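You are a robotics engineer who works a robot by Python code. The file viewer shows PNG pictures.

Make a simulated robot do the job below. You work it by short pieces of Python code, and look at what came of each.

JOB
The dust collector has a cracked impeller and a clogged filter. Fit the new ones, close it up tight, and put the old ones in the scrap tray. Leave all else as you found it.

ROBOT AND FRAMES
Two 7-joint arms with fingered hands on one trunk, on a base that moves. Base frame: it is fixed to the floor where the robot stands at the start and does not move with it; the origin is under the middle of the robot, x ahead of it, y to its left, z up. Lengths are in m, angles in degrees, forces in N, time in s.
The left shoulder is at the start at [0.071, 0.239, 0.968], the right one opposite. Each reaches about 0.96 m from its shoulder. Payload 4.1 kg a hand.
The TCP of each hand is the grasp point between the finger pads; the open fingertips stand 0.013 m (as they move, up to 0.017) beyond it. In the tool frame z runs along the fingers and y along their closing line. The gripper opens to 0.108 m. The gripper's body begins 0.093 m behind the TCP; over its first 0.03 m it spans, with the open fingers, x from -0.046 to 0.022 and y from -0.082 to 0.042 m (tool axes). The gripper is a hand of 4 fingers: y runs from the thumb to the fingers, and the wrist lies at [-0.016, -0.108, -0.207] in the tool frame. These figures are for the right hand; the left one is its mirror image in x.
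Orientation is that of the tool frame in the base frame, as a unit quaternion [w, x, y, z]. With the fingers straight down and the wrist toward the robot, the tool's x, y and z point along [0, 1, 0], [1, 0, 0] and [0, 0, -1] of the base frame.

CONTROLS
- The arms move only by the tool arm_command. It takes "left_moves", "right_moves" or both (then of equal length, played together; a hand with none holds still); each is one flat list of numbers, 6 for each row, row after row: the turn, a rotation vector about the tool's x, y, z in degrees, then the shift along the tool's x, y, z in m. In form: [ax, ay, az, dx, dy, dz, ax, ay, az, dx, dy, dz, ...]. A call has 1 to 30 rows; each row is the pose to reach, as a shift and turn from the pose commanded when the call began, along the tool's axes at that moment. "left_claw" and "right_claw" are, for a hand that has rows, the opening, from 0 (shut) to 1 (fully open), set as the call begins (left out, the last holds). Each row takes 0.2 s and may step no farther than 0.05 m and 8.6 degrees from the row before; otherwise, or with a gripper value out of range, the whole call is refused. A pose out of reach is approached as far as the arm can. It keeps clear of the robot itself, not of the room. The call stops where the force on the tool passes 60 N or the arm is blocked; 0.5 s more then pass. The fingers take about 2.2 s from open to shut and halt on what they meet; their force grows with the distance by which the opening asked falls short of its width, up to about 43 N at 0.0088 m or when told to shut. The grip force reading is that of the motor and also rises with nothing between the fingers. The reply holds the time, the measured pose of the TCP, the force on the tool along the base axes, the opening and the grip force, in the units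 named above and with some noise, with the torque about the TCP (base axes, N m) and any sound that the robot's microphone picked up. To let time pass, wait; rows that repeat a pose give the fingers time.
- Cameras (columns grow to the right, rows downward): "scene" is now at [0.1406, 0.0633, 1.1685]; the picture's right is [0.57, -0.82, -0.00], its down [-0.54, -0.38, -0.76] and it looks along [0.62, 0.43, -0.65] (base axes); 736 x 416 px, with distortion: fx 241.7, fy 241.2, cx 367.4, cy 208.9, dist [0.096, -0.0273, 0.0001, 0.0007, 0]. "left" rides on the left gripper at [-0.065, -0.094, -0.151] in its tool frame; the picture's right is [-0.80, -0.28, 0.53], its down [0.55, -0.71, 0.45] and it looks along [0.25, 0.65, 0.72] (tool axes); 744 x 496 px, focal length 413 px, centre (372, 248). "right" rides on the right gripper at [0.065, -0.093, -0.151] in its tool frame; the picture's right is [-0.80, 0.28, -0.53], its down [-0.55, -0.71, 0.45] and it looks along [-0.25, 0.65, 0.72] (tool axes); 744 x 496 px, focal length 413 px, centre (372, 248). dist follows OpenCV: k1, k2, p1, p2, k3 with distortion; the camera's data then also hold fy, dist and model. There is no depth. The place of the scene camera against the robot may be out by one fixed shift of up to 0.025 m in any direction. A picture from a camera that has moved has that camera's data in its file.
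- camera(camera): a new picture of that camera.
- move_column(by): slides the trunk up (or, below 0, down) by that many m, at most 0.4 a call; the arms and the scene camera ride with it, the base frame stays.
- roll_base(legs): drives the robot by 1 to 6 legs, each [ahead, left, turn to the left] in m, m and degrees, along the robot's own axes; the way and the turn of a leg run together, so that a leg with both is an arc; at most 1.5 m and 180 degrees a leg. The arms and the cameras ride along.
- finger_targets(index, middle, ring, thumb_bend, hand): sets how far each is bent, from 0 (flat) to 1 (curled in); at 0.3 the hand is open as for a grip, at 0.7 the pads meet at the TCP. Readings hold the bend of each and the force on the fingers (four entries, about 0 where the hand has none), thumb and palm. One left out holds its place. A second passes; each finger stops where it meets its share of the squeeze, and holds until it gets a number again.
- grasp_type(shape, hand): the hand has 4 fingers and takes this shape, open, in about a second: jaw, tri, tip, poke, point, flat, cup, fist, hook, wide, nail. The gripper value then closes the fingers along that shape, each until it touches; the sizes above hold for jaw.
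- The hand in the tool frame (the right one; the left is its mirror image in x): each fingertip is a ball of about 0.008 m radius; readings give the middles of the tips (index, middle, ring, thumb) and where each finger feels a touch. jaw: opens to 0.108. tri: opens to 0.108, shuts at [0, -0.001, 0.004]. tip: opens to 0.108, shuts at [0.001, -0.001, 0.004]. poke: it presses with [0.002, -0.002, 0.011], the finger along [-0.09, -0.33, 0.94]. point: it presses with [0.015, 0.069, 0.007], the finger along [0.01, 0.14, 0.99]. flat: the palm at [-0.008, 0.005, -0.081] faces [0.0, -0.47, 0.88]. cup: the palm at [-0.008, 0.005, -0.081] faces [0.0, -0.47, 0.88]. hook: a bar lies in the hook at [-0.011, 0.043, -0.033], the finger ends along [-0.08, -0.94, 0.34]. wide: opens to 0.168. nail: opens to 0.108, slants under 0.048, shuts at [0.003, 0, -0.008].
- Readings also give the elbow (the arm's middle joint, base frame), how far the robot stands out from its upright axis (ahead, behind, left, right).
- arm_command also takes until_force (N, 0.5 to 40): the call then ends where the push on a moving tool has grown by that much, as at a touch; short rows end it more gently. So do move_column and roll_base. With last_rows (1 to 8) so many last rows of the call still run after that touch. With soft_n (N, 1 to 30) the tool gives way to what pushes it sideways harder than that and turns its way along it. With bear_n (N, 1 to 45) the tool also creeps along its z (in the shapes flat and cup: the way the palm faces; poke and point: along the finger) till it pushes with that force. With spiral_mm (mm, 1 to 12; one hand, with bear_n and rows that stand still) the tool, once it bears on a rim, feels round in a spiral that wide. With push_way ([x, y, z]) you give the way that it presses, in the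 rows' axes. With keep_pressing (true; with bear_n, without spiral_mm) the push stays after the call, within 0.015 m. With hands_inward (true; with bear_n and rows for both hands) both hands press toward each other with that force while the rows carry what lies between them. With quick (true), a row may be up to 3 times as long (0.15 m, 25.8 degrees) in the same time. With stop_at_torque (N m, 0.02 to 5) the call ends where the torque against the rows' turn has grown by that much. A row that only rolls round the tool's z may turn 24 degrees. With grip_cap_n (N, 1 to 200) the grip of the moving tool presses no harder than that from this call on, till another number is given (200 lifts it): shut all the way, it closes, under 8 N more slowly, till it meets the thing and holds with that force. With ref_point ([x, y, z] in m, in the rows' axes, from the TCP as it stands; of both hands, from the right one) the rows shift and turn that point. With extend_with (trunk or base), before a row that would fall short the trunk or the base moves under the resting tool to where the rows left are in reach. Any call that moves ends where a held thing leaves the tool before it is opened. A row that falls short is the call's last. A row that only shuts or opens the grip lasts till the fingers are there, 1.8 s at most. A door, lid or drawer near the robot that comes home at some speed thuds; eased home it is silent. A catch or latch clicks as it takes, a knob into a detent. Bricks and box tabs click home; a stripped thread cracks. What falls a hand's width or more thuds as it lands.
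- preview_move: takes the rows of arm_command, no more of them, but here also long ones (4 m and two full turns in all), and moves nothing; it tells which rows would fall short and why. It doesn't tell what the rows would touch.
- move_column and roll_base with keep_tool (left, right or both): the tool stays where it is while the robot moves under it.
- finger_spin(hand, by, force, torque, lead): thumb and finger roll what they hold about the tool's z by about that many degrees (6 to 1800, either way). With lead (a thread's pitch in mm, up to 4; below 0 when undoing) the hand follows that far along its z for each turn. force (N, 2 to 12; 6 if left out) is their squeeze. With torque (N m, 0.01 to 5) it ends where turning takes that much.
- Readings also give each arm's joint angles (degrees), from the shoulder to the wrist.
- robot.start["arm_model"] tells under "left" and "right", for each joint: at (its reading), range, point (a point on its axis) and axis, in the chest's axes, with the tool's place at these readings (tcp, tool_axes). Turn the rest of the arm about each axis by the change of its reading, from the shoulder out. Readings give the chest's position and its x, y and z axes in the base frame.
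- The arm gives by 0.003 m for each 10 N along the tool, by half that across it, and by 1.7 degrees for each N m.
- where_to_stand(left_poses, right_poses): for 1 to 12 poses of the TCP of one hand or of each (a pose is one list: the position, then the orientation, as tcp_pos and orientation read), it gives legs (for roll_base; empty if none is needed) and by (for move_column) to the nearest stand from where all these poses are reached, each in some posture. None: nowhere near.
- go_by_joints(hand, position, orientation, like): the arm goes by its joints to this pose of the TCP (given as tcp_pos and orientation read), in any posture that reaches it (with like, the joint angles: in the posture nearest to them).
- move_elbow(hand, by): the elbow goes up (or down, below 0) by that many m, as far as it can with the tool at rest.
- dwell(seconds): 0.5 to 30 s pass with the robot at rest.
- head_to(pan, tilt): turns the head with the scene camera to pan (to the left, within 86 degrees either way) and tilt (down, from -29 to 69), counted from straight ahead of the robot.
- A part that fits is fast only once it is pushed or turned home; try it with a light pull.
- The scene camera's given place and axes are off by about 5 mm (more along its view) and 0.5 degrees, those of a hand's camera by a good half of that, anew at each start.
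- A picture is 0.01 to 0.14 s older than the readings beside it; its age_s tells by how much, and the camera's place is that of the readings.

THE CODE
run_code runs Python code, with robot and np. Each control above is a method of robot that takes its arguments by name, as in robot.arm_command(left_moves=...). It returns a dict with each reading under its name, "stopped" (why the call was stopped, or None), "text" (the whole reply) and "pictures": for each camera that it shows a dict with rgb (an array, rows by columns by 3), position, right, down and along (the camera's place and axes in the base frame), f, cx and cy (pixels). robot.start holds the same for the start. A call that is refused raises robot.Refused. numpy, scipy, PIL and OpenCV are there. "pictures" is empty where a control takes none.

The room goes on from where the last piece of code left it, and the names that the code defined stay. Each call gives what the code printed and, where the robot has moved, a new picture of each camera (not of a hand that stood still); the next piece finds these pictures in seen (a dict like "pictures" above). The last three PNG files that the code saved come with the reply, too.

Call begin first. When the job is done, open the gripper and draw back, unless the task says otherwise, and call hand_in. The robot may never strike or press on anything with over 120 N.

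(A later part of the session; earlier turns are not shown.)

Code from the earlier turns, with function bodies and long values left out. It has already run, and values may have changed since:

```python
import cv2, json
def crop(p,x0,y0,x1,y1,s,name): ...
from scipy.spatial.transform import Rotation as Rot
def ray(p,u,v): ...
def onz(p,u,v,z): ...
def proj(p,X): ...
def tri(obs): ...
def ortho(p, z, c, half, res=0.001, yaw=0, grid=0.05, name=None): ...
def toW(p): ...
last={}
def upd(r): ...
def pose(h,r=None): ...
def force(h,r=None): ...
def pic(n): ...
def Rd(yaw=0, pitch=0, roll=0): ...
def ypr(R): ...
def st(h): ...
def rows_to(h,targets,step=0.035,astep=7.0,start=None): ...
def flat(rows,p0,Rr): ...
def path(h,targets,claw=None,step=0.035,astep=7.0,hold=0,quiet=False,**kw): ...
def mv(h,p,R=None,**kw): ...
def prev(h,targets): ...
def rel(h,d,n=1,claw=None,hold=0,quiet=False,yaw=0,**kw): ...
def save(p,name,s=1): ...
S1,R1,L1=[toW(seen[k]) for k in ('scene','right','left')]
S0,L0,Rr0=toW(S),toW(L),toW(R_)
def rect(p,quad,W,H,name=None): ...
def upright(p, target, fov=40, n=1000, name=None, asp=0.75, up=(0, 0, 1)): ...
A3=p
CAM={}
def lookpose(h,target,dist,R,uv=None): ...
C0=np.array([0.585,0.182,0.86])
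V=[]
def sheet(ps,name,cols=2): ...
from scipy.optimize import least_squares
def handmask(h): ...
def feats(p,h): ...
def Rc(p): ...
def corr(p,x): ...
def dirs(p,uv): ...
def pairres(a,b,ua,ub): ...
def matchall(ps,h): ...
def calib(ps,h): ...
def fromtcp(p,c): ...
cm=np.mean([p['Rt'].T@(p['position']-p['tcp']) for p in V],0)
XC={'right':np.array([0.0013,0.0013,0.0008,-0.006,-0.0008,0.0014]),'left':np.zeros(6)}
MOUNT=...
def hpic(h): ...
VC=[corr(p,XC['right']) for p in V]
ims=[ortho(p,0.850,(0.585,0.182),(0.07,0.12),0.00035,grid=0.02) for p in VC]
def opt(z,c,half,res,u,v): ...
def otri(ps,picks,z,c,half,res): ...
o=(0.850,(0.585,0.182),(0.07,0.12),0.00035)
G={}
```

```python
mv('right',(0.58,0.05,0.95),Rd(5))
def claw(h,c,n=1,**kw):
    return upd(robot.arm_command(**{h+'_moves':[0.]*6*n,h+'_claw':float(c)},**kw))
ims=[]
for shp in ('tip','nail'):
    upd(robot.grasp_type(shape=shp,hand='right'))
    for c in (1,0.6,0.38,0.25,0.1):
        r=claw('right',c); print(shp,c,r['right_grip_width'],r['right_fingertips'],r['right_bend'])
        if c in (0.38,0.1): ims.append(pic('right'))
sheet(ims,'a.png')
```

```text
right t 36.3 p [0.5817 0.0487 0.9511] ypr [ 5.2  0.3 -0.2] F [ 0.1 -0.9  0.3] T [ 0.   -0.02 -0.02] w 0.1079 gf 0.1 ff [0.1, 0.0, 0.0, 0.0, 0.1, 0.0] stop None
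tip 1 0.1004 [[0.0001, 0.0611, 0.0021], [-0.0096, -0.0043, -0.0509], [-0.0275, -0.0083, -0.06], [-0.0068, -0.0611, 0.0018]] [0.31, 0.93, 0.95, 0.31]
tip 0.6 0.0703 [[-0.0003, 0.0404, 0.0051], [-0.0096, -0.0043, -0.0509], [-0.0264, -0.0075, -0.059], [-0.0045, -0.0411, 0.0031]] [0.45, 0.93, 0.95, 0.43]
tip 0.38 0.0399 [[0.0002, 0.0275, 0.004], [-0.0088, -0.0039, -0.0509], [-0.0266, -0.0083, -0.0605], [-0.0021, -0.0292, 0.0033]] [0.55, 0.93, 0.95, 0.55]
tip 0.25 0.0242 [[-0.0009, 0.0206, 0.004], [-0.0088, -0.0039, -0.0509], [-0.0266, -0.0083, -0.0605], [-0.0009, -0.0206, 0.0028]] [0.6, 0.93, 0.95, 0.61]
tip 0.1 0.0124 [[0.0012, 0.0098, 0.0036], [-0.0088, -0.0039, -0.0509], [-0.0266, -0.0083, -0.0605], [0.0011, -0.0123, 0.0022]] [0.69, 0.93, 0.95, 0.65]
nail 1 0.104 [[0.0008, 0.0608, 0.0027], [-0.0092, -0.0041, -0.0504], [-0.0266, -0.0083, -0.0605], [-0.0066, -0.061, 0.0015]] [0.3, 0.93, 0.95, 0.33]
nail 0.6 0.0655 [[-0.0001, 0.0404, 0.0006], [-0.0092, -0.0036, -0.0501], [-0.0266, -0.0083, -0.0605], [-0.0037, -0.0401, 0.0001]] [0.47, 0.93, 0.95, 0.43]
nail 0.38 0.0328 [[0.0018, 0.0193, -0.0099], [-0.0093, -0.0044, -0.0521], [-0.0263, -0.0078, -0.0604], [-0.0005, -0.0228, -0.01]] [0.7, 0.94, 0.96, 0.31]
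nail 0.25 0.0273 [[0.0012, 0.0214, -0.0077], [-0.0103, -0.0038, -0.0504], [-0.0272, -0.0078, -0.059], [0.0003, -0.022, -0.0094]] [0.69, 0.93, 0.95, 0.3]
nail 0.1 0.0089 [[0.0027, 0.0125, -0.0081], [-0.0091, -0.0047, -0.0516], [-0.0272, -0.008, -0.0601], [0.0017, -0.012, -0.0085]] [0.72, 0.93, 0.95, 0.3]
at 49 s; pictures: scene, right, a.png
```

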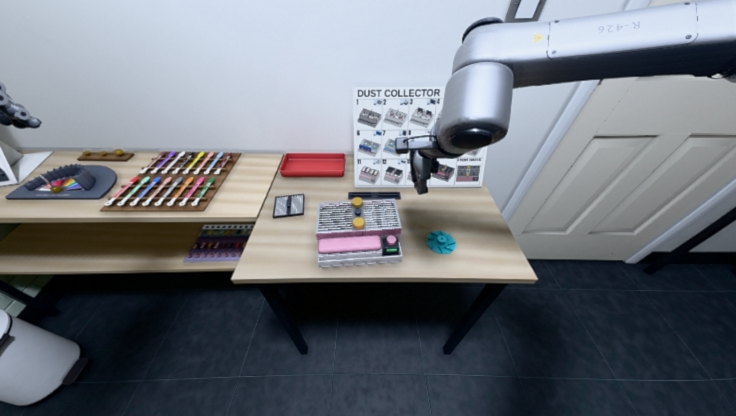

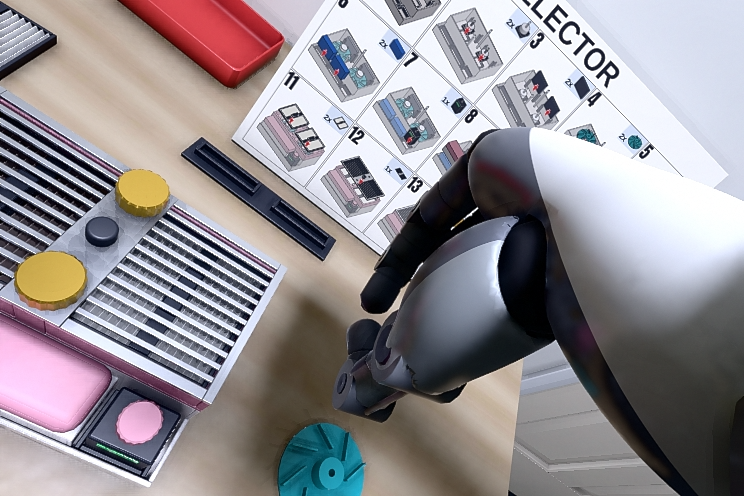

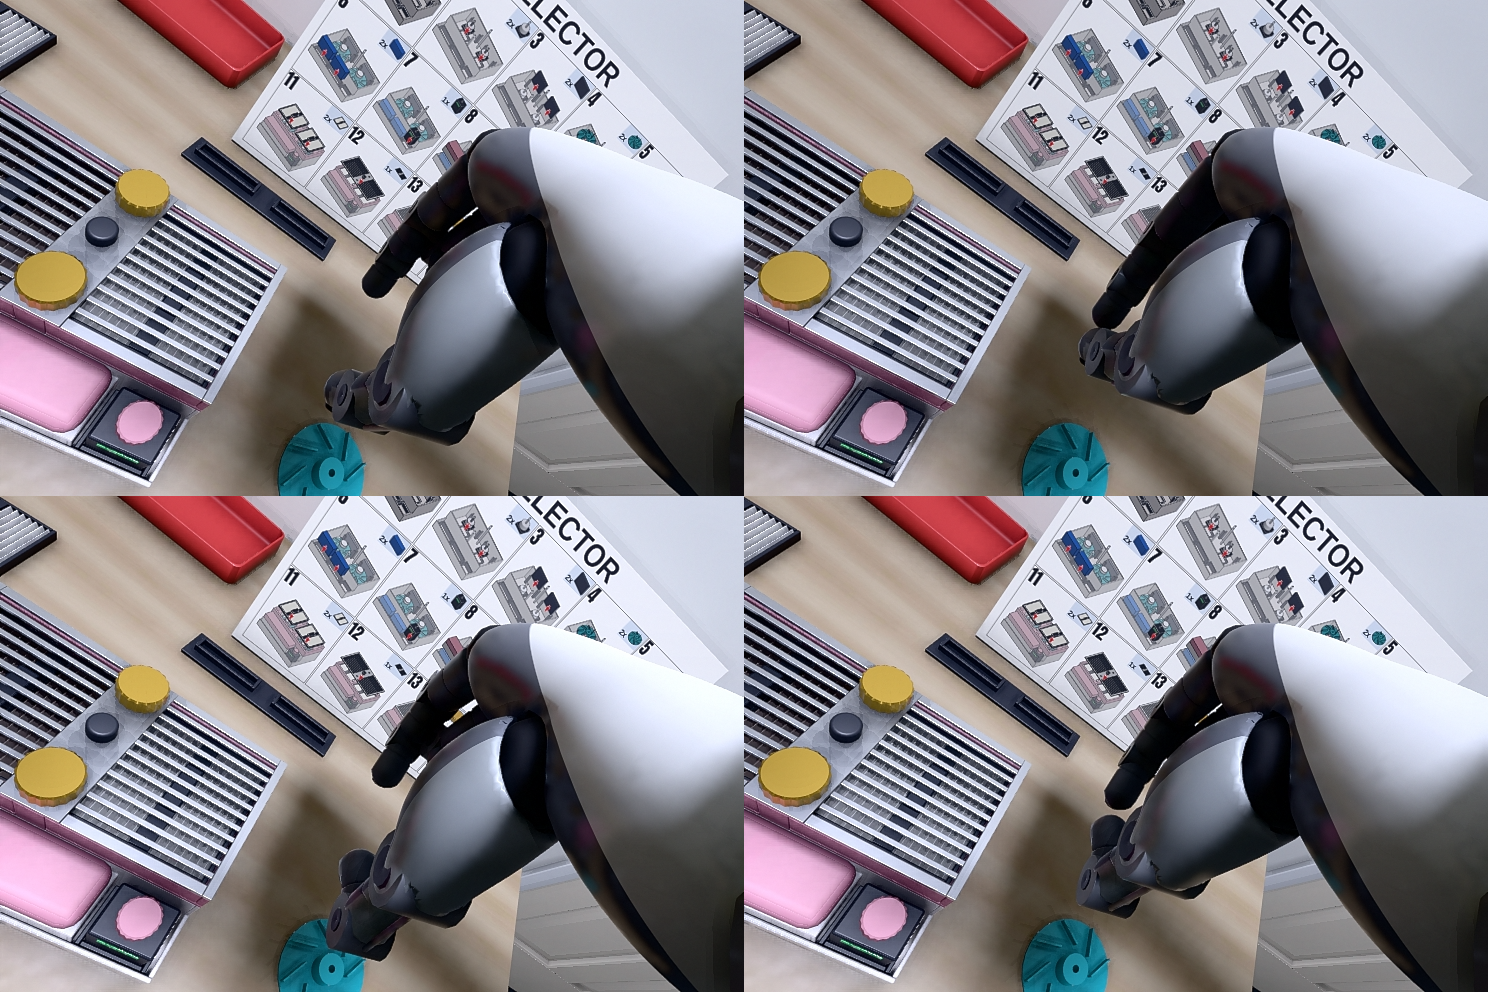

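```python
upd(robot.grasp_type(shape='tip',hand='right'))
mv('right',(0.56,-0.13,1.0),Rd(5))
upd(robot.grasp_type(shape='tip',hand='left'))
vs=[]
for y,pt,d in [(-40,-15,0.28),(0,-15,0.27),(30,0,0.3),(-25,15,0.3),(-80,-10,0.28),(-95,15,0.3)]:
    R=Rd(y,pt); vs.append((lookpose('left',C0,d,R),R))
prev('left',[((0.5,0.40,1.05),Rd(-20))]+vs)
```

```text
right t 51.6 p [ 0.5596 -0.1296  0.9988] ypr [ 5.2 -0.4  0.3] F [0.6 0.5 0. ] T [-0.   -0.03  0.  ] w 0.1076 gf 0.1 ff [0.0, 0.0, 0.1, 0.1, 0.1, 0.0] stop None
every row is in reach
left fingertips at the last pose, as now bent (base frame): [[0.533, 0.432, 0.978], [0.519, 0.508, 1.012], [0.533, 0.518, 1.017], [0.503, 0.546, 0.947]]
at 53 s; pictures: scene, right, left
```

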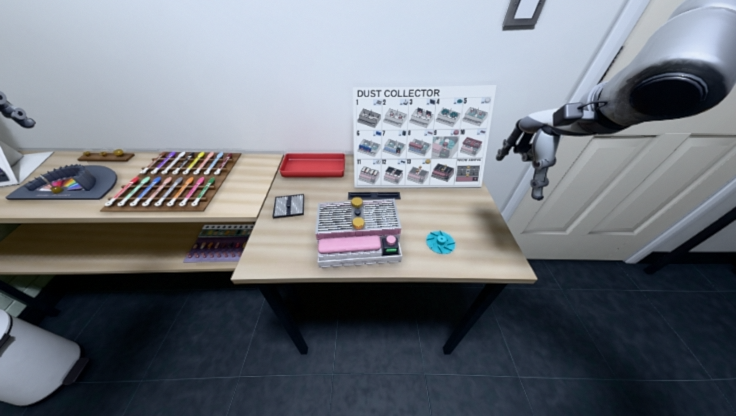

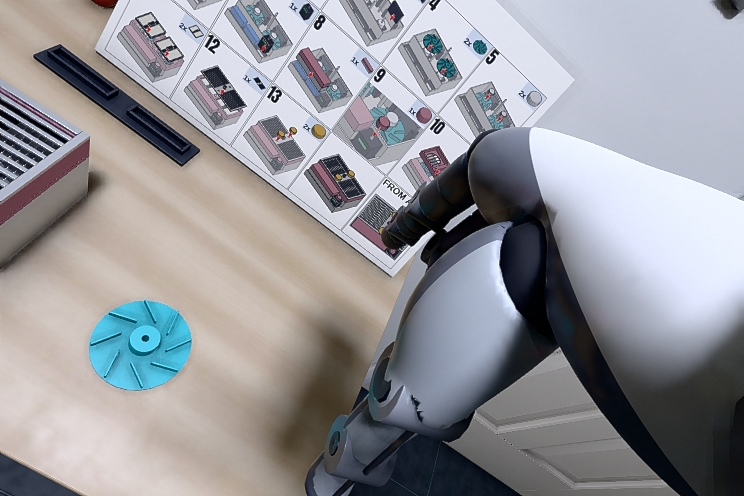

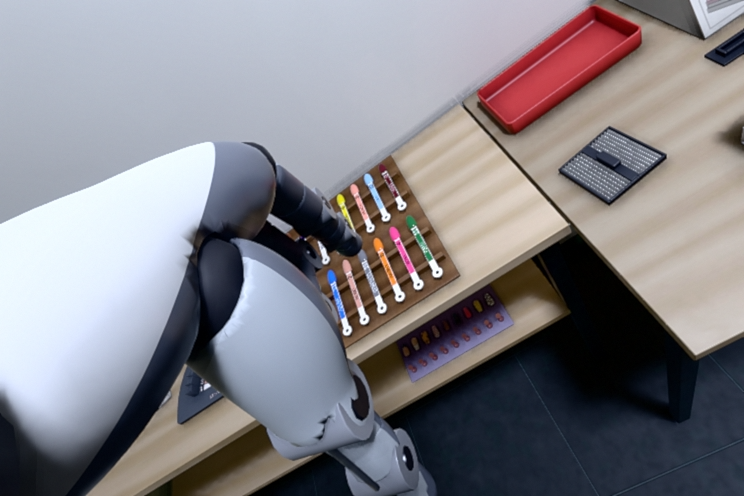

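```python
RI0=hpic('right')
mv('left',(0.5,0.40,1.05),Rd(-20))
VL=[]
for t,R in vs:
    mv('left',t,R,hold=2); print(last['left_joint angles']); VL.append(hpic('left'))
sheet(VL,'a.png')
for p in VL: print(p['Rt'].T@(p['position']-p['tcp']),np.degrees(Rot.from_matrix(CAM['left'][1].T@p['Rt'].T@Rc(p)).as_rotvec()))
def calib2(groups):
    ps=[];hs=[]
    for h,g in groups.items(): ps+=g; hs+=[h]*len(g)
    F=[feats(p,h) for p,h in zip(ps,hs)]; bf=cv2.BFMatcher(); M=[]
    for i in range(len(ps)):
        for j in range(i+1,len(ps)):
            m=[a for a,b in bf.knnMatch(F[i][1],F[j][1],k=2) if a.distance<0.7*b.distance]
            if len(m)<8: continue
            ua=F[i][0][[a.queryIdx for a in m]];ub=F[j][0][[a.trainIdx for a in m]]
            e,sa,sb=pairres(ps[i],ps[j],ua,ub); ok=(abs(e)<7)&(sa>0.1)&(sb>0.1)&(sa<0.9)&(sb<0.9)
            if ok.sum()>=8: M.append((i,j,ua[ok],ub[ok]))
    print(len(M),sum(len(m[2]) for m in M))
    off={'right':0,'left':6}
    def res(x):
        qs=[corr(p,x[off[h]:off[h]+6]) for p,h in zip(ps,hs)]
        return [pairres(qs[i],qs[j],a,b)[0] for i,j,a,b in M]
    def f(x,sg):
        r=np.concatenate([e/sg*min(1,np.sqrt(30/len(e))) for e in res(x)]); r=np.sign(r)*np.sqrt(np.log1p(r*r))
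        return np.r_[r,x/np.array(([.003]*3+[.006]*3)*2)]
    x=np.zeros(12)
    for sg in (2,0.8,0.4): s=least_squares(f,x,x_scale=0.001,args=(sg,)); x=s.x
    print(x.reshape(2,6),'\n',np.sqrt(np.diag(np.linalg.inv(s.jac.T@s.jac))).reshape(2,6)); print('med',np.median(abs(np.concatenate(res(x*0)))),np.median(abs(np.concatenate(res(x)))))
    return x
xx=calib2({'right':V+[RI0['raw'],R1],'left':[p['raw'] for p in VL]+[L0]})
```

```text
left t 57.0 p [0.4982 0.3975 1.049 ] ypr [-19.6  -0.1  -0.1] F [ 0.2  0.5 -0.1] T [ 0.01 -0.02 -0.04] w 0.1012 gf 0.1 ff [0.1, 0.0, 0.0, 0.1, 0.0, 0.0] stop None
left t 59.7 p [0.6336 0.2432 0.9675] ypr [-40.4 -15.1   0.2] F [-0.   0.2  0.1] T [-0.02 -0.01  0.02] w 0.1012 gf 0.0 ff [0.1, 0.1, 0.1, 0.0, 0.0, 0.1] stop None
[69.4, 43.7, -47.5, 108.7, 73.7, -91.2, 32.0]
left t 61.6 p [0.5848 0.2603 0.955 ] ypr [  0.  -14.6  -0.1] F [-0.1 -0.4 -0.4] T [ 0.03 -0.    0.  ] w 0.1012 gf 0.0 ff [0.0, 0.0, 0.0, 0.0, 0.1, 0.0] stop None
[69.4, 48.6, -53.6, 123.1, 66.6, -100.6, 81.2]
left t 64.1 p [0.5124 0.2278 0.978 ] ypr [30.   0.1  0.4] F [ 0.1 -0.2  0.3] T [ 0.02 -0.02  0.01] w 0.1012 gf 0.1 ff [0.1, 0.1, 0.0, 0.0, 0.0, 0.0] stop None
[89.8, 45.7, -74.6, 139.1, 71.2, -113.0, 137.6]
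left t 66.7 p [0.5586 0.282  0.9665] ypr [-24.7  15.   -0.4] F [ 0.4 -0.5  0.6] T [-0.    0.02 -0.03] w 0.1012 gf 0.1 ff [0.0, 0.0, 0.0, 0.1, 0.0, 0.0] stop None
[46.9, 57.8, -44.1, 143.0, 36.1, -78.9, 60.2]
left t 69.4 p [0.6568 0.2069 0.963 ] ypr [-80.   -9.8  -0.3] F [-0.9  0.1  0.4] T [-0.01  0.02  0.02] w 0.1012 gf 0.2 ff [0.1, 0.1, 0.0, 0.0, 0.1, 0.2] stop None
[75.3, 41.7, -52.3, 96.2, 91.9, -79.8, -12.7]
left t 71.2 p [0.6686 0.2409 0.9667] ypr [-95.3  14.7  -0. ] F [0. 0. 0.] T [ 0.02 -0.03  0.02] w 0.1012 gf 0.0 ff [0.0, 0.0, 0.1, 0.0, 0.1, 0.0] stop None
[64.0, 44.1, -36.7, 87.9, 110.8, -77.1, -44.7]
[-0.0655 -0.0929 -0.1497] [-0.2201  0.1753 -0.1432]
[-0.0664 -0.0929 -0.1506] [-0.1764  0.2395  0.0405]
[-0.0651 -0.0936 -0.15  ] [-0.1822  0.0757 -0.0912]
[-0.0669 -0.0965 -0.1497] [-0.1277  0.0159 -0.0161]
[-0.0668 -0.0907 -0.1505] [-0.2453  0.1224 -0.0165]
[-0.0665 -0.0941 -0.1488] [-0.091   0.0919 -0.1431]
93 6090
[[ 0.0015 -0.0003  0.0014 -0.0118 -0.0007  0.0034]
 [-0.0013 -0.0016 -0.0002  0.0004  0.0044  0.    ]] 
 [[0.0001 0.0002 0.0002 0.0003 0.0003 0.0002]
 [0.0002 0.0002 0.0002 0.0004 0.0003 0.0003]]
med 1.2144233361434975 0.5391589037583037
at 71 s; pictures: scene, left, a.png
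```

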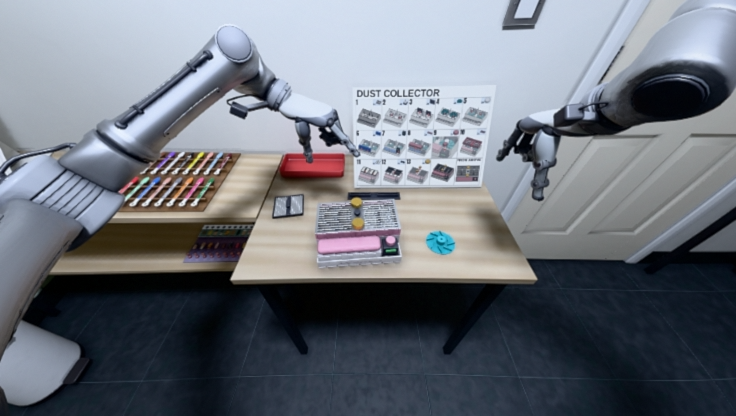

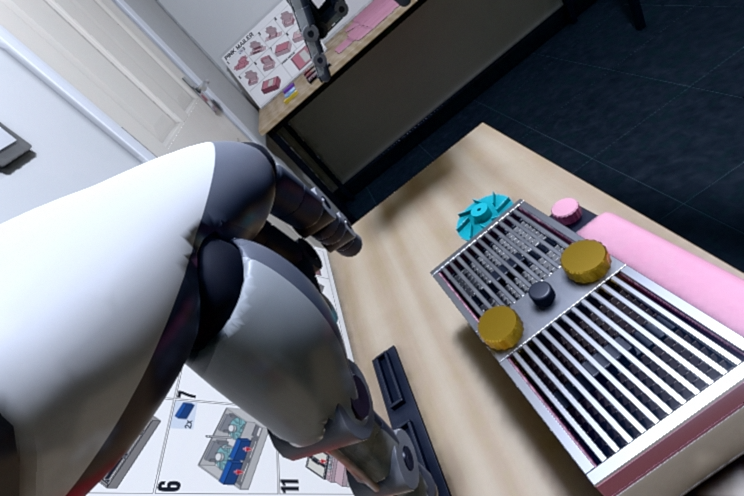

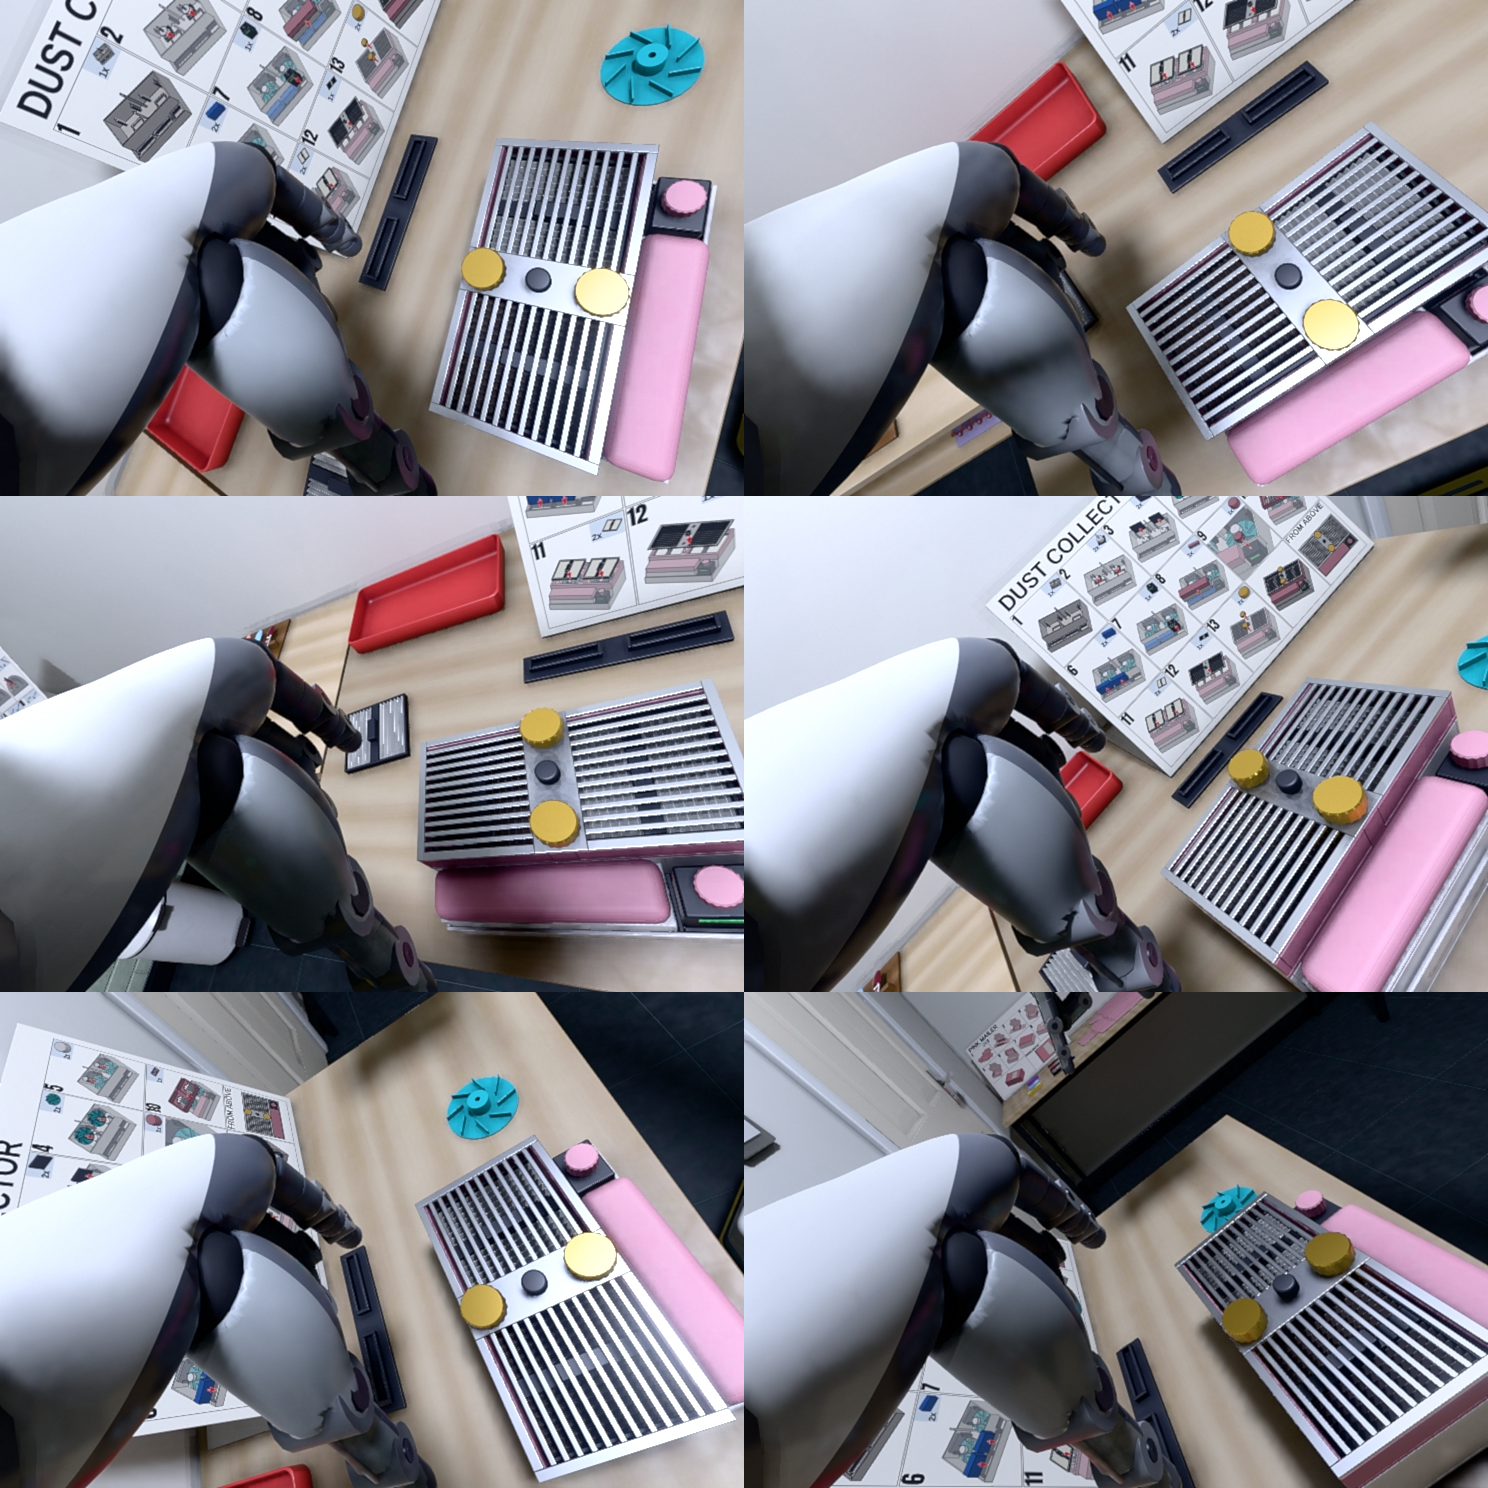

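```python
xl=calib([p['raw'] for p in VL]+[L0],'left')
XC['left']=xl[:6]
VLC=[corr(p['raw'],XC['left']) for p in VL]
ims=[ortho(p,0.860,(0.59,0.181),(0.07,0.12),0.00035,grid=0.02) for p in VLC]
sheet(ims,'a.png')
```

```text
[(0, 1, 111), (0, 2, 49), (0, 3, 209), (0, 4, 77), (0, 5, 47), (0, 6, 421), (1, 2, 234), (1, 3, 69), (1, 4, 19), (1, 5, 61), (1, 6, 146), (2, 3, 51), (2, 5, 44), (2, 6, 121), (3, 4, 16), (3, 5, 61), (3, 6, 401), (4, 5, 60), (4, 6, 21), (5, 6, 68)]
corr [-0.0006 -0.0006  0.0003  0.0013  0.0034 -0.0004] sd [0.0011 0.0005 0.0022 0.0016 0.0014 0.0017]
[[ 0.0002 -0.0006  0.0002  0.0014  0.0018  0.0005]
 [ 0.      0.0001  0.     -0.0003 -0.0004 -0.0001]
 [-0.0001 -0.0001 -0.0002  0.0012 -0.0004 -0.0003]
 [-0.0001 -0.0002 -0.0001  0.0012  0.     -0.0004]
 [ 0.0001  0.0002 -0.0003 -0.0007 -0.0002 -0.0001]
 [-0.0001  0.      0.0001 -0.0001 -0.0008  0.0003]
 [ 0.      0.0006  0.0003 -0.0027  0.0001  0.    ]]
raw 0.9990212208565135
cal 0.8023873457512678
at 71 s; pictures: a.png
```

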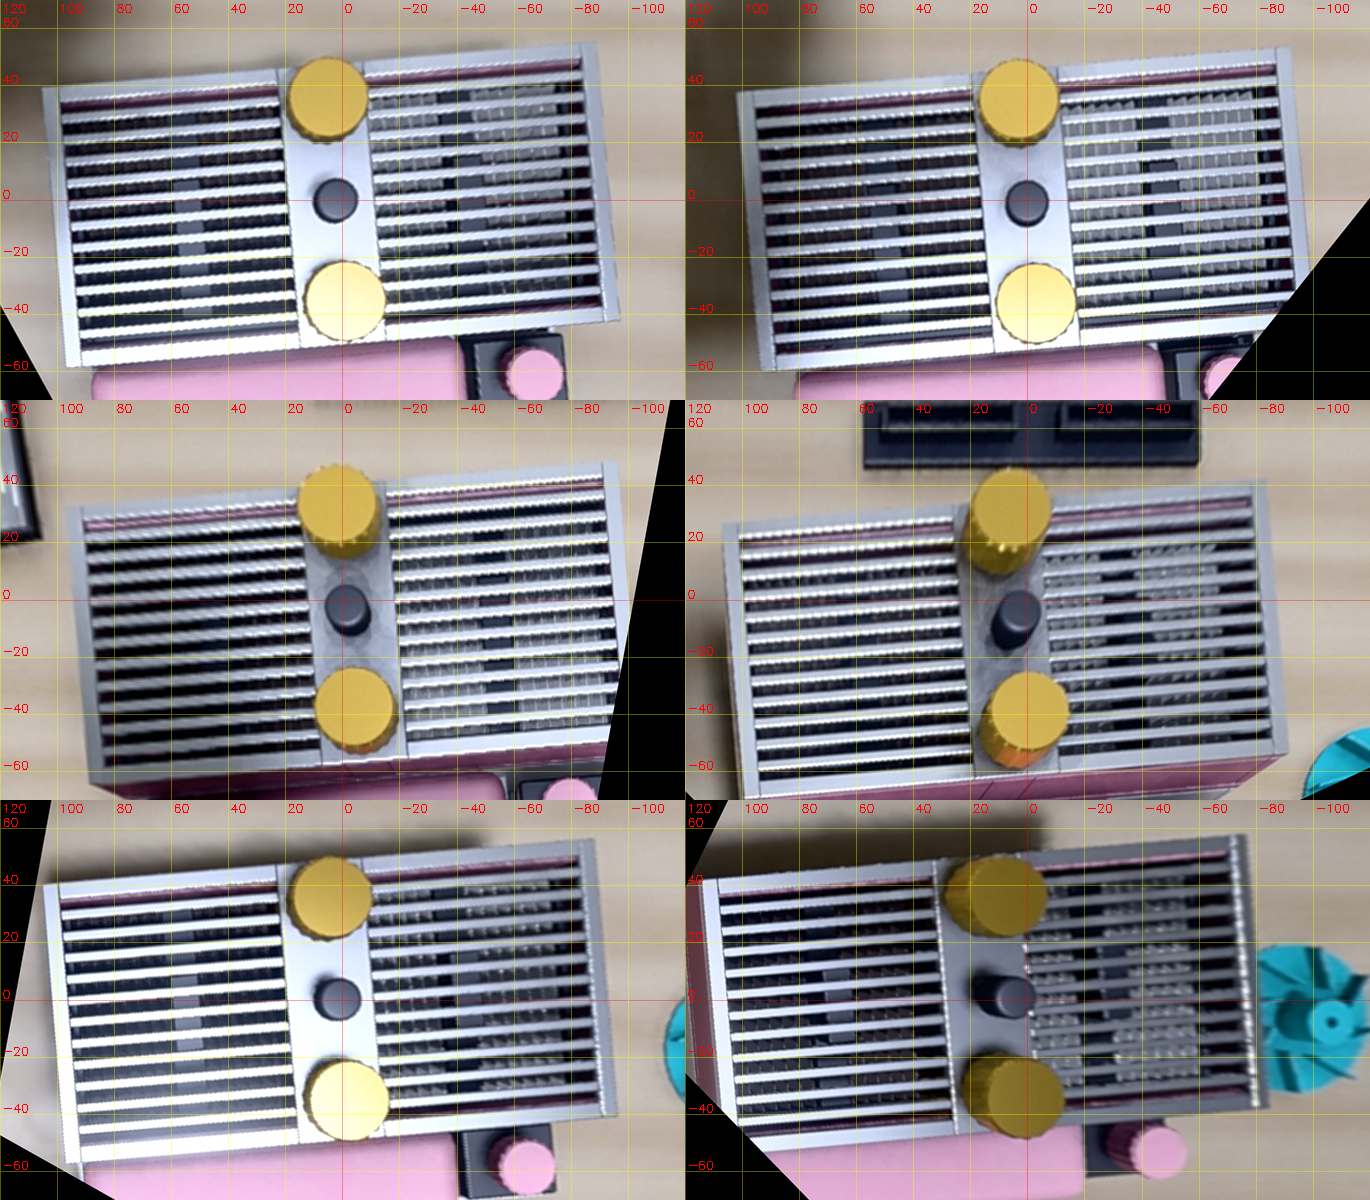

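```python
xl=calib([p['raw'] for p in VL],'left')
oL=(0.860,(0.59,0.181),(0.07,0.12),0.00035)
def ts(k):
    out=[]
    for i,a in enumerate(k):
        out.append(None if a is None else (a[0]-685*(i%2),a[1]-400*(i//2)))
    return out
PL=dict(BL=ts([(42,88),(736,92),(67,507),(722,524),(43,885),(702,880)]),BR=ts([(596,41),(1290,46),(617,461),(1266,478),(595,839),(1247,834)]),
 FR=ts([(621,321),None,None,(1290,754),(619,1116),(1270,1107)]),FL=ts([(66,367),(761,372),(88,783),None,(66,1163),None]),
 far=ts([(329,97),(1020,97),(336,502),(1013,504),(333,895),(1009,896)]),near=ts([(346,300),(1036,302),(353,705),(1030,709),(350,1099),(1026,1099)]),knob=ts([(336,200),(1027,202),(346,606),(1019,609),(340,998),(1016,997)]))
UVL={n:[None if a is None else proj(p,opt(*oL,*a)) for p,a in zip(VLC,k)] for n,k in PL.items()}
PR=dict(BL=[(44,70),(47,69),(50,78),None,None,(44,68)],BR=[(620,19),(622,17),(624,27),(616,21),(618,17),(622,17)],FR=[(646,309),(648,308),(651,314),(644,311),(644,307),(648,308)],FL=[None,(72,358),(76,366),None,(66,359),(70,358)],
  far=[(334,74),(334,75),(325,55),(342,65),(344,74),(334,81)],near=[(352,287),(350,287),(343,269),(362,278),(363,287),(353,292)],knob=[(343,182),(342,181),(336,166),(352,173),(352,182),(343,187)])
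UVR={n:[None if a is None else proj(p,opt(*o,*a)) for p,a in zip(VC,k)] for n,k in PR.items()}
for nm,x in (('new',xl[:6]),('joint',xx[6:])):
    Q=[corr(p['raw'],x) for p in VL]
    for n in UVL: print(nm,n,*tri([(p,*a) for p,a in zip(Q,UVL[n]) if a is not None]),G[n])
Q=[corr(p,xx[:6]) for p in V]
for n in UVR: print('Rjoint',n,*tri([(p,*a) for p,a in zip(Q,UVR[n]) if a is not None]))
```

```text
[(0, 1, 111), (0, 2, 49), (0, 3, 209), (0, 4, 77), (0, 5, 47), (1, 2, 234), (1, 3, 69), (1, 4, 19), (1, 5, 61), (2, 3, 51), (2, 5, 44), (3, 4, 16), (3, 5, 61), (4, 5, 60)]
corr [ 0.0003 -0.0005  0.001   0.0011  0.0024 -0.0011] sd [0.0012 0.0006 0.0024 0.0017 0.0015 0.0018]
[[ 0.0002 -0.0005  0.0002  0.0009  0.0019  0.0003]
 [ 0.      0.0003  0.0001 -0.0007 -0.0005 -0.0001]
 [-0.0001 -0.0001 -0.0001  0.0005 -0.0005 -0.0002]
 [-0.0001 -0.0001 -0.0001  0.0006  0.0001 -0.0004]
 [ 0.0001  0.0003 -0.0002 -0.0011 -0.0001  0.    ]
 [-0.0001  0.0001  0.0001 -0.0003 -0.0008  0.0003]]
raw 0.7349403395202929
cal 0.5259413102656143
new BL [0.6332 0.2883 0.8414] [0.0015, 0.0006, 0.0007, 0.0003, 0.0009, 0.0005] [0.6319 0.2882 0.8454]
new BR [0.6507 0.0824 0.8414] [0.0012, 0.0006, 0.0002, 0.0004, 0.0009, 0.0004] [0.6501 0.0832 0.8457]
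new FR [0.547  0.0729 0.8406] [0.0008, 0.0003, 0.0008, 0.0002] [0.5469 0.0741 0.8464]
new FL [0.5297 0.2792 0.8425] [0.0013, 0.0005, 0.0004, 0.0006] [0.5289 0.279  0.8455]
new far [0.6266 0.184  0.856 ] [0.001, 0.0009, 0.0002, 0.0004, 0.0007, 0.0006] [0.6258 0.1841 0.8599]
new near [0.5544 0.1779 0.8557] [0.001, 0.0004, 0.0002, 0.0002, 0.0008, 0.0005] [0.5541 0.1779 0.8602]
new knob [0.5903 0.1811 0.8548] [0.0012, 0.0005, 0.0005, 0.0006, 0.0007, 0.0003] [0.5898 0.181  0.8588]
joint BL [0.6337 0.2884 0.8424] [0.0014, 0.0009, 0.0006, 0.0005, 0.0012, 0.0007] [0.6319 0.2882 0.8454]
joint BR [0.651  0.082  0.8425] [0.0012, 0.0008, 0.0002, 0.0006, 0.0012, 0.0006] [0.6501 0.0832 0.8457]
joint FR [0.5469 0.0721 0.8412] [0.0008, 0.0003, 0.0009, 0.0001] [0.5469 0.0741 0.8464]
joint FL [0.5299 0.2793 0.8443] [0.0012, 0.0002, 0.0002, 0.0008] [0.5289 0.279  0.8455]
joint far [0.627  0.1838 0.8572] [0.0008, 0.0009, 0.0003, 0.0004, 0.001, 0.0008] [0.6258 0.1841 0.8599]
joint near [0.5546 0.1778 0.8569] [0.0009, 0.0004, 0.0002, 0.0005, 0.0011, 0.0008] [0.5541 0.1779 0.8602]
joint knob [0.5905 0.181  0.856 ] [0.001, 0.0003, 0.0003, 0.0007, 0.001, 0.0004] [0.5898 0.181  0.8588]
Rjoint BL [0.6325 0.2877 0.8455] [0.0002, 0.0003, 0.0002, 0.0003]
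Rjoint BR [0.6498 0.0831 0.8459] [0.0002, 0.0006, 0.0004, 0.0003, 0.0004, 0.0005]
Rjoint FR [0.5468 0.0743 0.8468] [0.0004, 0.0003, 0.0003, 0.0001, 0.0002, 0.0005]
Rjoint FL [0.5296 0.2788 0.8461] [0.0005, 0.0, 0.0003, 0.0002]
Rjoint far [0.6259 0.1837 0.8603] [0.0005, 0.0004, 0.0003, 0.0004, 0.0002, 0.0002]
Rjoint near [0.5544 0.1779 0.8609] [0.0007, 0.0004, 0.0002, 0.0002, 0.0003, 0.0004]
Rjoint knob [0.59   0.1809 0.8594] [0.0006, 0.0005, 0.0004, 0.0004, 0.0002, 0.0001]
at 71 s; pictures: none, as the robot has not moved
```

```python
XC['left']=np.array([0.0,-0.0007,0.0006,0.001,0.003,-0.0007])
MOUNT['left']=(np.array([-0.0655,-0.0936,-0.1503]),CAM['left'][1]@Rot.from_rotvec(np.radians([-0.16,0.11,-0.06])).as_matrix())
def tips(h):
    p,R=pose(h); return p+np.array(last[h+'_fingertips'])@R.T
def true(h):
    p=hpic(h); return p['ttrue'],p['Rtrue'],p
def fine(h,target,R,n=3,tol=0.0004,verbose=True):
    # servo the camera-derived tool pose onto the target
    for i in range(n+1):
        t,Rt,p=true(h); e=np.array(target)-t; rv=Rot.from_matrix(R@Rt.T).as_rotvec()
        if (np.linalg.norm(e)<tol and np.degrees(np.linalg.norm(rv))<0.4) or i==n: break
        p0,Rr=pose(h)
        if np.linalg.norm(e)>0.03: mv(h,p0+e,Rot.from_rotvec(rv).as_matrix()@Rr,hold=1,quiet=True)
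        else: upd(robot.arm_command(**{h+'_moves':flat([(p0+e,Rot.from_rotvec(rv).as_matrix()@Rr)]*3,p0,Rr)}))
    if verbose: print(h,'true',t,'err mm',(e*1000).round(1),'ypr',ypr(Rt).round(1),'true-read',((t-pose(h)[0])*1000).round(1),'it',i)
    return p
NEAR=np.array([0.5543,0.1779]);FAR=np.array([0.6260,0.1840]);KN=np.array([0.5900,0.1810])
# right hand as an observer
R=Rd(35,30); t=lookpose('right',np.r_[NEAR,0.86],0.33,R,uv=(230,300)); print(t)
mv('right',t,R)
mv('left',np.r_[NEAR,0.93],Rd(-85),claw=0.03)
mv('left',np.r_[NEAR,0.885],Rd(-85))
p=fine('left',np.r_[NEAR,0.882],Rd(-85))
print(last['left_fingertips'],last['left_joint angles'])
```

```text
[0.4876 0.0695 0.9604]
right t 76.3 p [0.4878 0.0693 0.9602] ypr [34.8 30.  -0.3] F [0.3 0.1 0.3] T [ 0.01  0.02 -0.04] w 0.1079 gf 0.0 ff [0.1, 0.1, 0.0, 0.0, 0.0, 0.1] stop None
left t 77.7 p [0.5543 0.1758 0.9285] ypr [-85.1  -0.2  -0.2] F [-0.1 -0.4 -0.8] T [ 0.    0.01 -0.02] w 0.0676 gf 0.1 ff [0.0, 0.0, 0.0, 0.0, 0.1, 0.0] stop None
left t 78.7 p [0.554  0.1801 0.8857] ypr [-84.6  -0.2   0.3] F [1.  0.5 0.1] T [-0.    0.02 -0.02] w 0.0399 gf 0.1 ff [0.1, 0.1, 0.0, 0.0, 0.0, 0.0] stop None
left true [0.5559 0.1781 0.8814] err mm [-1.6 -0.2  0.6] ypr [-84.8   0.4   0.1] true-read [-0.4 -1.4 -0.7] it 3
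[[-0.001, 0.0097, 0.0047], [0.0099, -0.0036, -0.0497], [0.0269, -0.0072, -0.0597], [-0.0009, -0.0099, 0.0032]] [59.5, 45.5, -52.5, 118.4, 82.2, -66.4, -6.9]
at 82 s; pictures: scene, right, left
```

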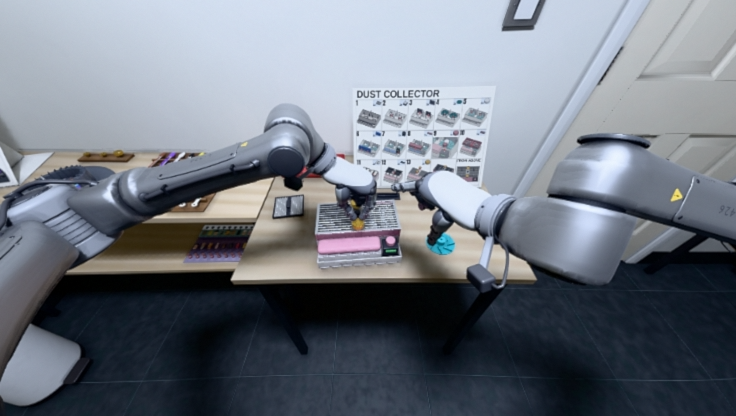

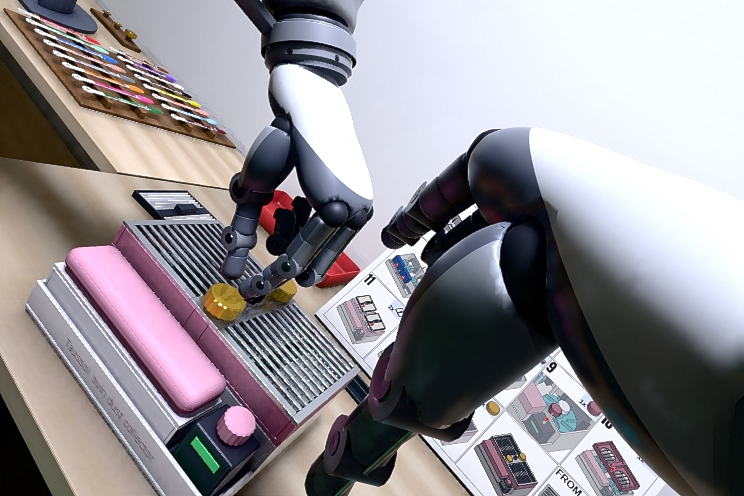

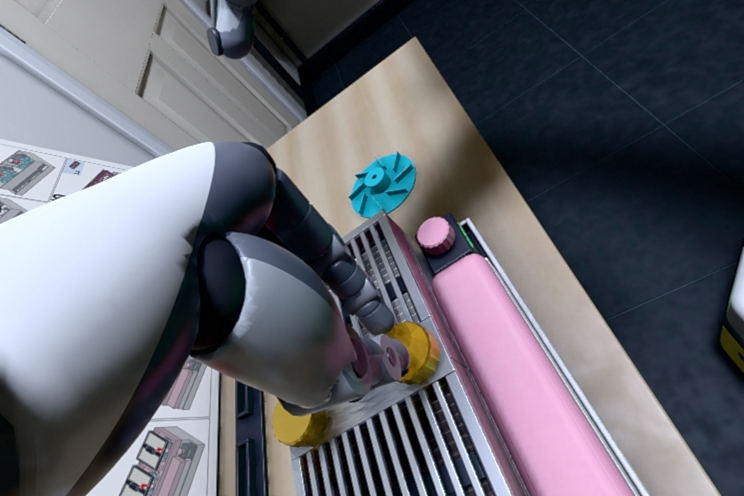

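```python
def log(h):
    t,Rt,p=true(h); print('read',((pose(h)[0]-np.r_[NEAR,0.882])*1000).round(1),'true',((t-np.r_[NEAR,0.882])*1000).round(1),ypr(Rt).round(2),'nutpx',nutpx(p))
def nutpx(p):
    im=p['rgb'].astype(int); m=(im[...,0]>200)&(im[...,2]>170)&(im[...,0]-im[...,1]>35); m[:200]=0;m[256:]=0;m[:,:410]=0;m[:,460:]=0
    ys,xs=np.nonzero(m); return np.round([xs.mean(),ys.mean()],1)
log('left')
upd(robot.dwell(seconds=1.0)); log('left')
for d in [(0,0,0),(-1,0,0),(-1,0,0),(-1,0,0),(1,0,0),(1,0,0),(0,1,0),(0,1,0),(0,-1,0),(0,-1,0),(0,0,1),(0,0,-1)]:
    rel('left',np.array(d)/1000,hold=1,quiet=True); print(d,end=' '); log('left')
```

```text
read [2.  1.6 0.1] true [ 1.6  0.2 -0.6] [-84.77   0.39   0.06] nutpx [434.7 231.3]
read [2.  1.5 0.3] true [ 1.6  0.1 -0.4] [-84.79   0.4    0.09] nutpx [435.8 231.4]
(0, 0, 0) read [2.  1.5 0.3] true [ 1.6  0.1 -0.5] [-84.79   0.39   0.09] nutpx [433.6 231.4]
(-1, 0, 0) read [ 0.1 -0.8  0.1] true [ 1.4 -1.5  0.5] [-84.72   0.43   0.02] nutpx [432.3 232.8]
(-1, 0, 0) read [ 1.   0.2 -0.8] true [-0.5 -0.5  0.2] [-84.76   0.4   -0.01] nutpx [430.9 232.8]
(-1, 0, 0) read [-1.   0.4  1. ] true [-2.4 -0.3  0.6] [-84.74   0.34   0.18] nutpx [429.6 234.4]
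(1, 0, 0) read [ 0.4 -1.2 -0.5] true [-0.8 -1.3 -1.5] [-84.81   0.44   0.  ] nutpx [430.8 233.3]
(1, 0, 0) read [ 2.1  1.  -0.7] true [ 1.3 -1.3 -0.5] [-84.81   0.44   0.09] nutpx [434.  232.2]
(0, 1, 0) read [1.3 0.7 0.5] true [ 0.5 -0.4 -0.4] [-84.71   0.4    0.08] nutpx [432.2 231.2]
(0, 1, 0) read [1.6 2.9 0.1] true [ 1.   1.1 -0.4] [-84.7    0.38   0.09] nutpx [432.1 229.9]
(0, -1, 0) read [1.5 2.6 0.3] true [ 1.1  0.8 -0.1] [-84.7    0.37   0.1 ] nutpx [431.5 230.7]
(0, -1, 0) read [0.8 0.7 1.1] true [ 1.1 -1.2  0.4] [-84.83   0.32   0.09] nutpx [432.4 232.4]
(0, 0, 1) read [0.8 0.7 1.1] true [ 1.1 -1.2  0.3] [-84.84   0.33   0.1 ] nutpx [433.1 232.2]
(0, 0, -1) read [0.7 0.7 1. ] true [ 1.1 -1.2  0.3] [-84.83   0.33   0.09] nutpx [434.2 232.1]
at 89 s; pictures: scene
```

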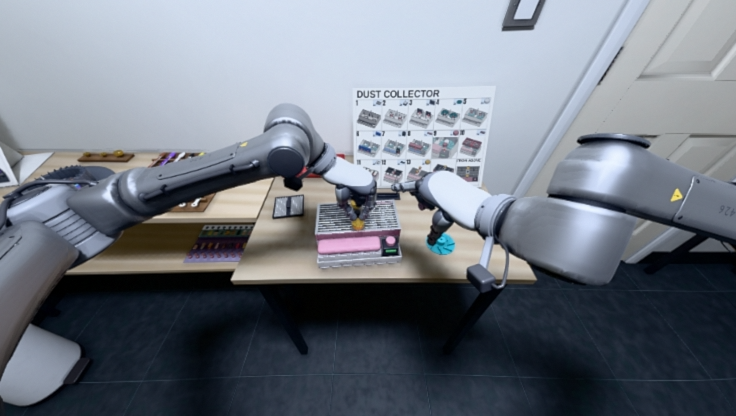

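```python
def touch(h,dist,f=2.5,step=0.001,d=(0,0,-1),**kw):
    n=int(np.ceil(dist/step)); n=min(n,30)
    r=rel(h,np.array(d,float)*dist,n=n,until_force=f,quiet=True,**kw); st(h); return r
r=touch('left',0.02,2.5)
t,Rt,p=true('left'); ft=t+np.array(last['left_fingertips'])@Rt.T
print(t,ft[[0,3]],last['text'])
rel('left',(0,0,0.012),n=2)
```

```text
left t 91.9 p [0.5549 0.1777 0.8745] ypr [-84.6   0.4   0.1] F [-0.3 -0.1  0. ] T [-0.02  0.03  0.01] w 0.0029 gf 0.0 ff [0.2, 0.0, 0.0, 0.0, 0.0, 0.0] stop stopped in row 11 (left hand): the force on the tool changed by as much as was asked; the commanded pose now lies on the row's line, as far along as the tool got
[0.5554 0.1769 0.8731] [[0.555  0.1678 0.868 ]
 [0.5536 0.1867 0.8699]] taken
left t 92.6 p [0.5552 0.1776 0.8863] ypr [-84.6   0.4   0.1] F [0.5 0.6 0.1] T [-0.03 -0.01  0.  ] w 0.0026 gf 0.0 ff [0.1, 0.0, 0.1, 0.0, 0.0, 0.1] stop None
at 93 s; pictures: scene, left
```

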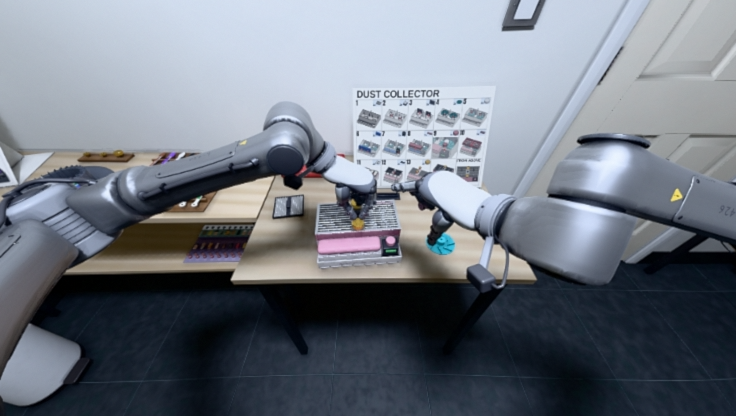

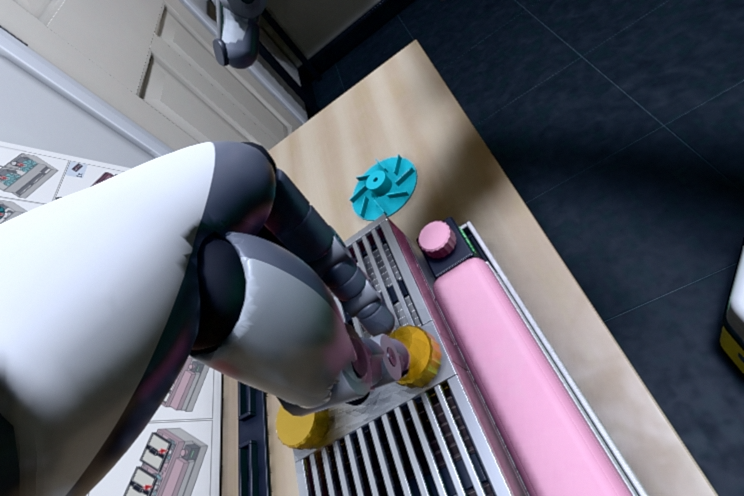

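```python
def fL(x):
    Q=[corr(p['raw'],x) for p in VL]; r=[]
    for n in UVL:
        for p,a in zip(Q,UVL[n]):
            if a is not None: r+=list(proj(p,G[n]+[0.0002,0,0])-a)
    return np.r_[r,x/np.array([.004]*3+[.008]*3)]
s=least_squares(fL,np.zeros(6),x_scale=0.001); print(s.x,np.sqrt(np.mean(s.fun**2)))
XC['left']=s.x
def fine(h,target,R,n=3,tol=0.0008,verbose=True,gain=0.8):
    for i in range(n+1):
        t,Rt,p=true(h); e=np.array(target)-t; rv=Rot.from_matrix(R@Rt.T).as_rotvec()
        if (np.linalg.norm(e)<tol and np.degrees(np.linalg.norm(rv))<0.6) or i==n: break
        g=1 if np.linalg.norm(e)>0.003 else gain
        if np.degrees(np.linalg.norm(rv))<0.4: rv=rv*0
        k=max(1,int(np.ceil(max(np.linalg.norm(e)/0.015,np.degrees(np.linalg.norm(rv))/5))))
        rows=[(t+e*g*j/k,Rot.from_rotvec(rv*j/k).as_matrix()@Rt) for j in range(1,k+1)]
        r=upd(robot.arm_command(**{h+'_moves':flat(rows+[rows[-1]],t,Rt)}))
        if r['stopped']: print(r['stopped'])
    if verbose: print(h,'true',t,'err mm',(e*1000).round(1),'ypr',ypr(Rt).round(1),'F',force(h).round(1),'it',i)
    return p
claw('left',0.42); claw('left',0.42)
print(last['left_fingertips'],last['left_grip_width'])
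fine('left',np.r_[NEAR,0.875],Rd(-85))
p=fine('left',np.r_[NEAR,0.860],Rd(-85))
t,Rt,p=true('left'); print(t+np.array(last['left_fingertips'])@Rt.T); st('left')
q=hpic('right'); upright(q,np.r_[NEAR,0.86],25,900,'a.png');
```

```text
[ 0.0005 -0.0004 -0.0018  0.0045 -0.0038 -0.0066] 1.3103505605551338
[[0.0008, 0.0299, 0.0043], [0.0087, -0.0044, -0.0495], [0.0269, -0.0072, -0.0597], [0.0034, -0.0301, 0.0026]] 0.0418
left true [0.5547 0.1789 0.8748] err mm [-0.4 -1.   0.2] ypr [-84.8  -0.2   0.1] F [-0.1 -0.4 -0.3] it 3
left true [0.5542 0.1778 0.8608] err mm [ 0.1  0.1 -0.8] ypr [-84.7  -0.2   0. ] F [1.7 0.6 1.4] it 2
[[0.5577 0.1481 0.8564]
 [0.5624 0.1828 0.9103]
 [0.5802 0.1872 0.9205]
 [0.5548 0.2081 0.8583]]
left t 97.6 p [0.556  0.1782 0.8592] ypr [-84.6  -0.2   0.2] F [1.7 0.6 1.4] T [-0.05  0.    0.  ] w 0.0424 gf 0.1 ff [0.0, 0.0, 0.1, 0.1, 0.0, 0.0] stop None
at 98 s; pictures: scene, left, a.png
```

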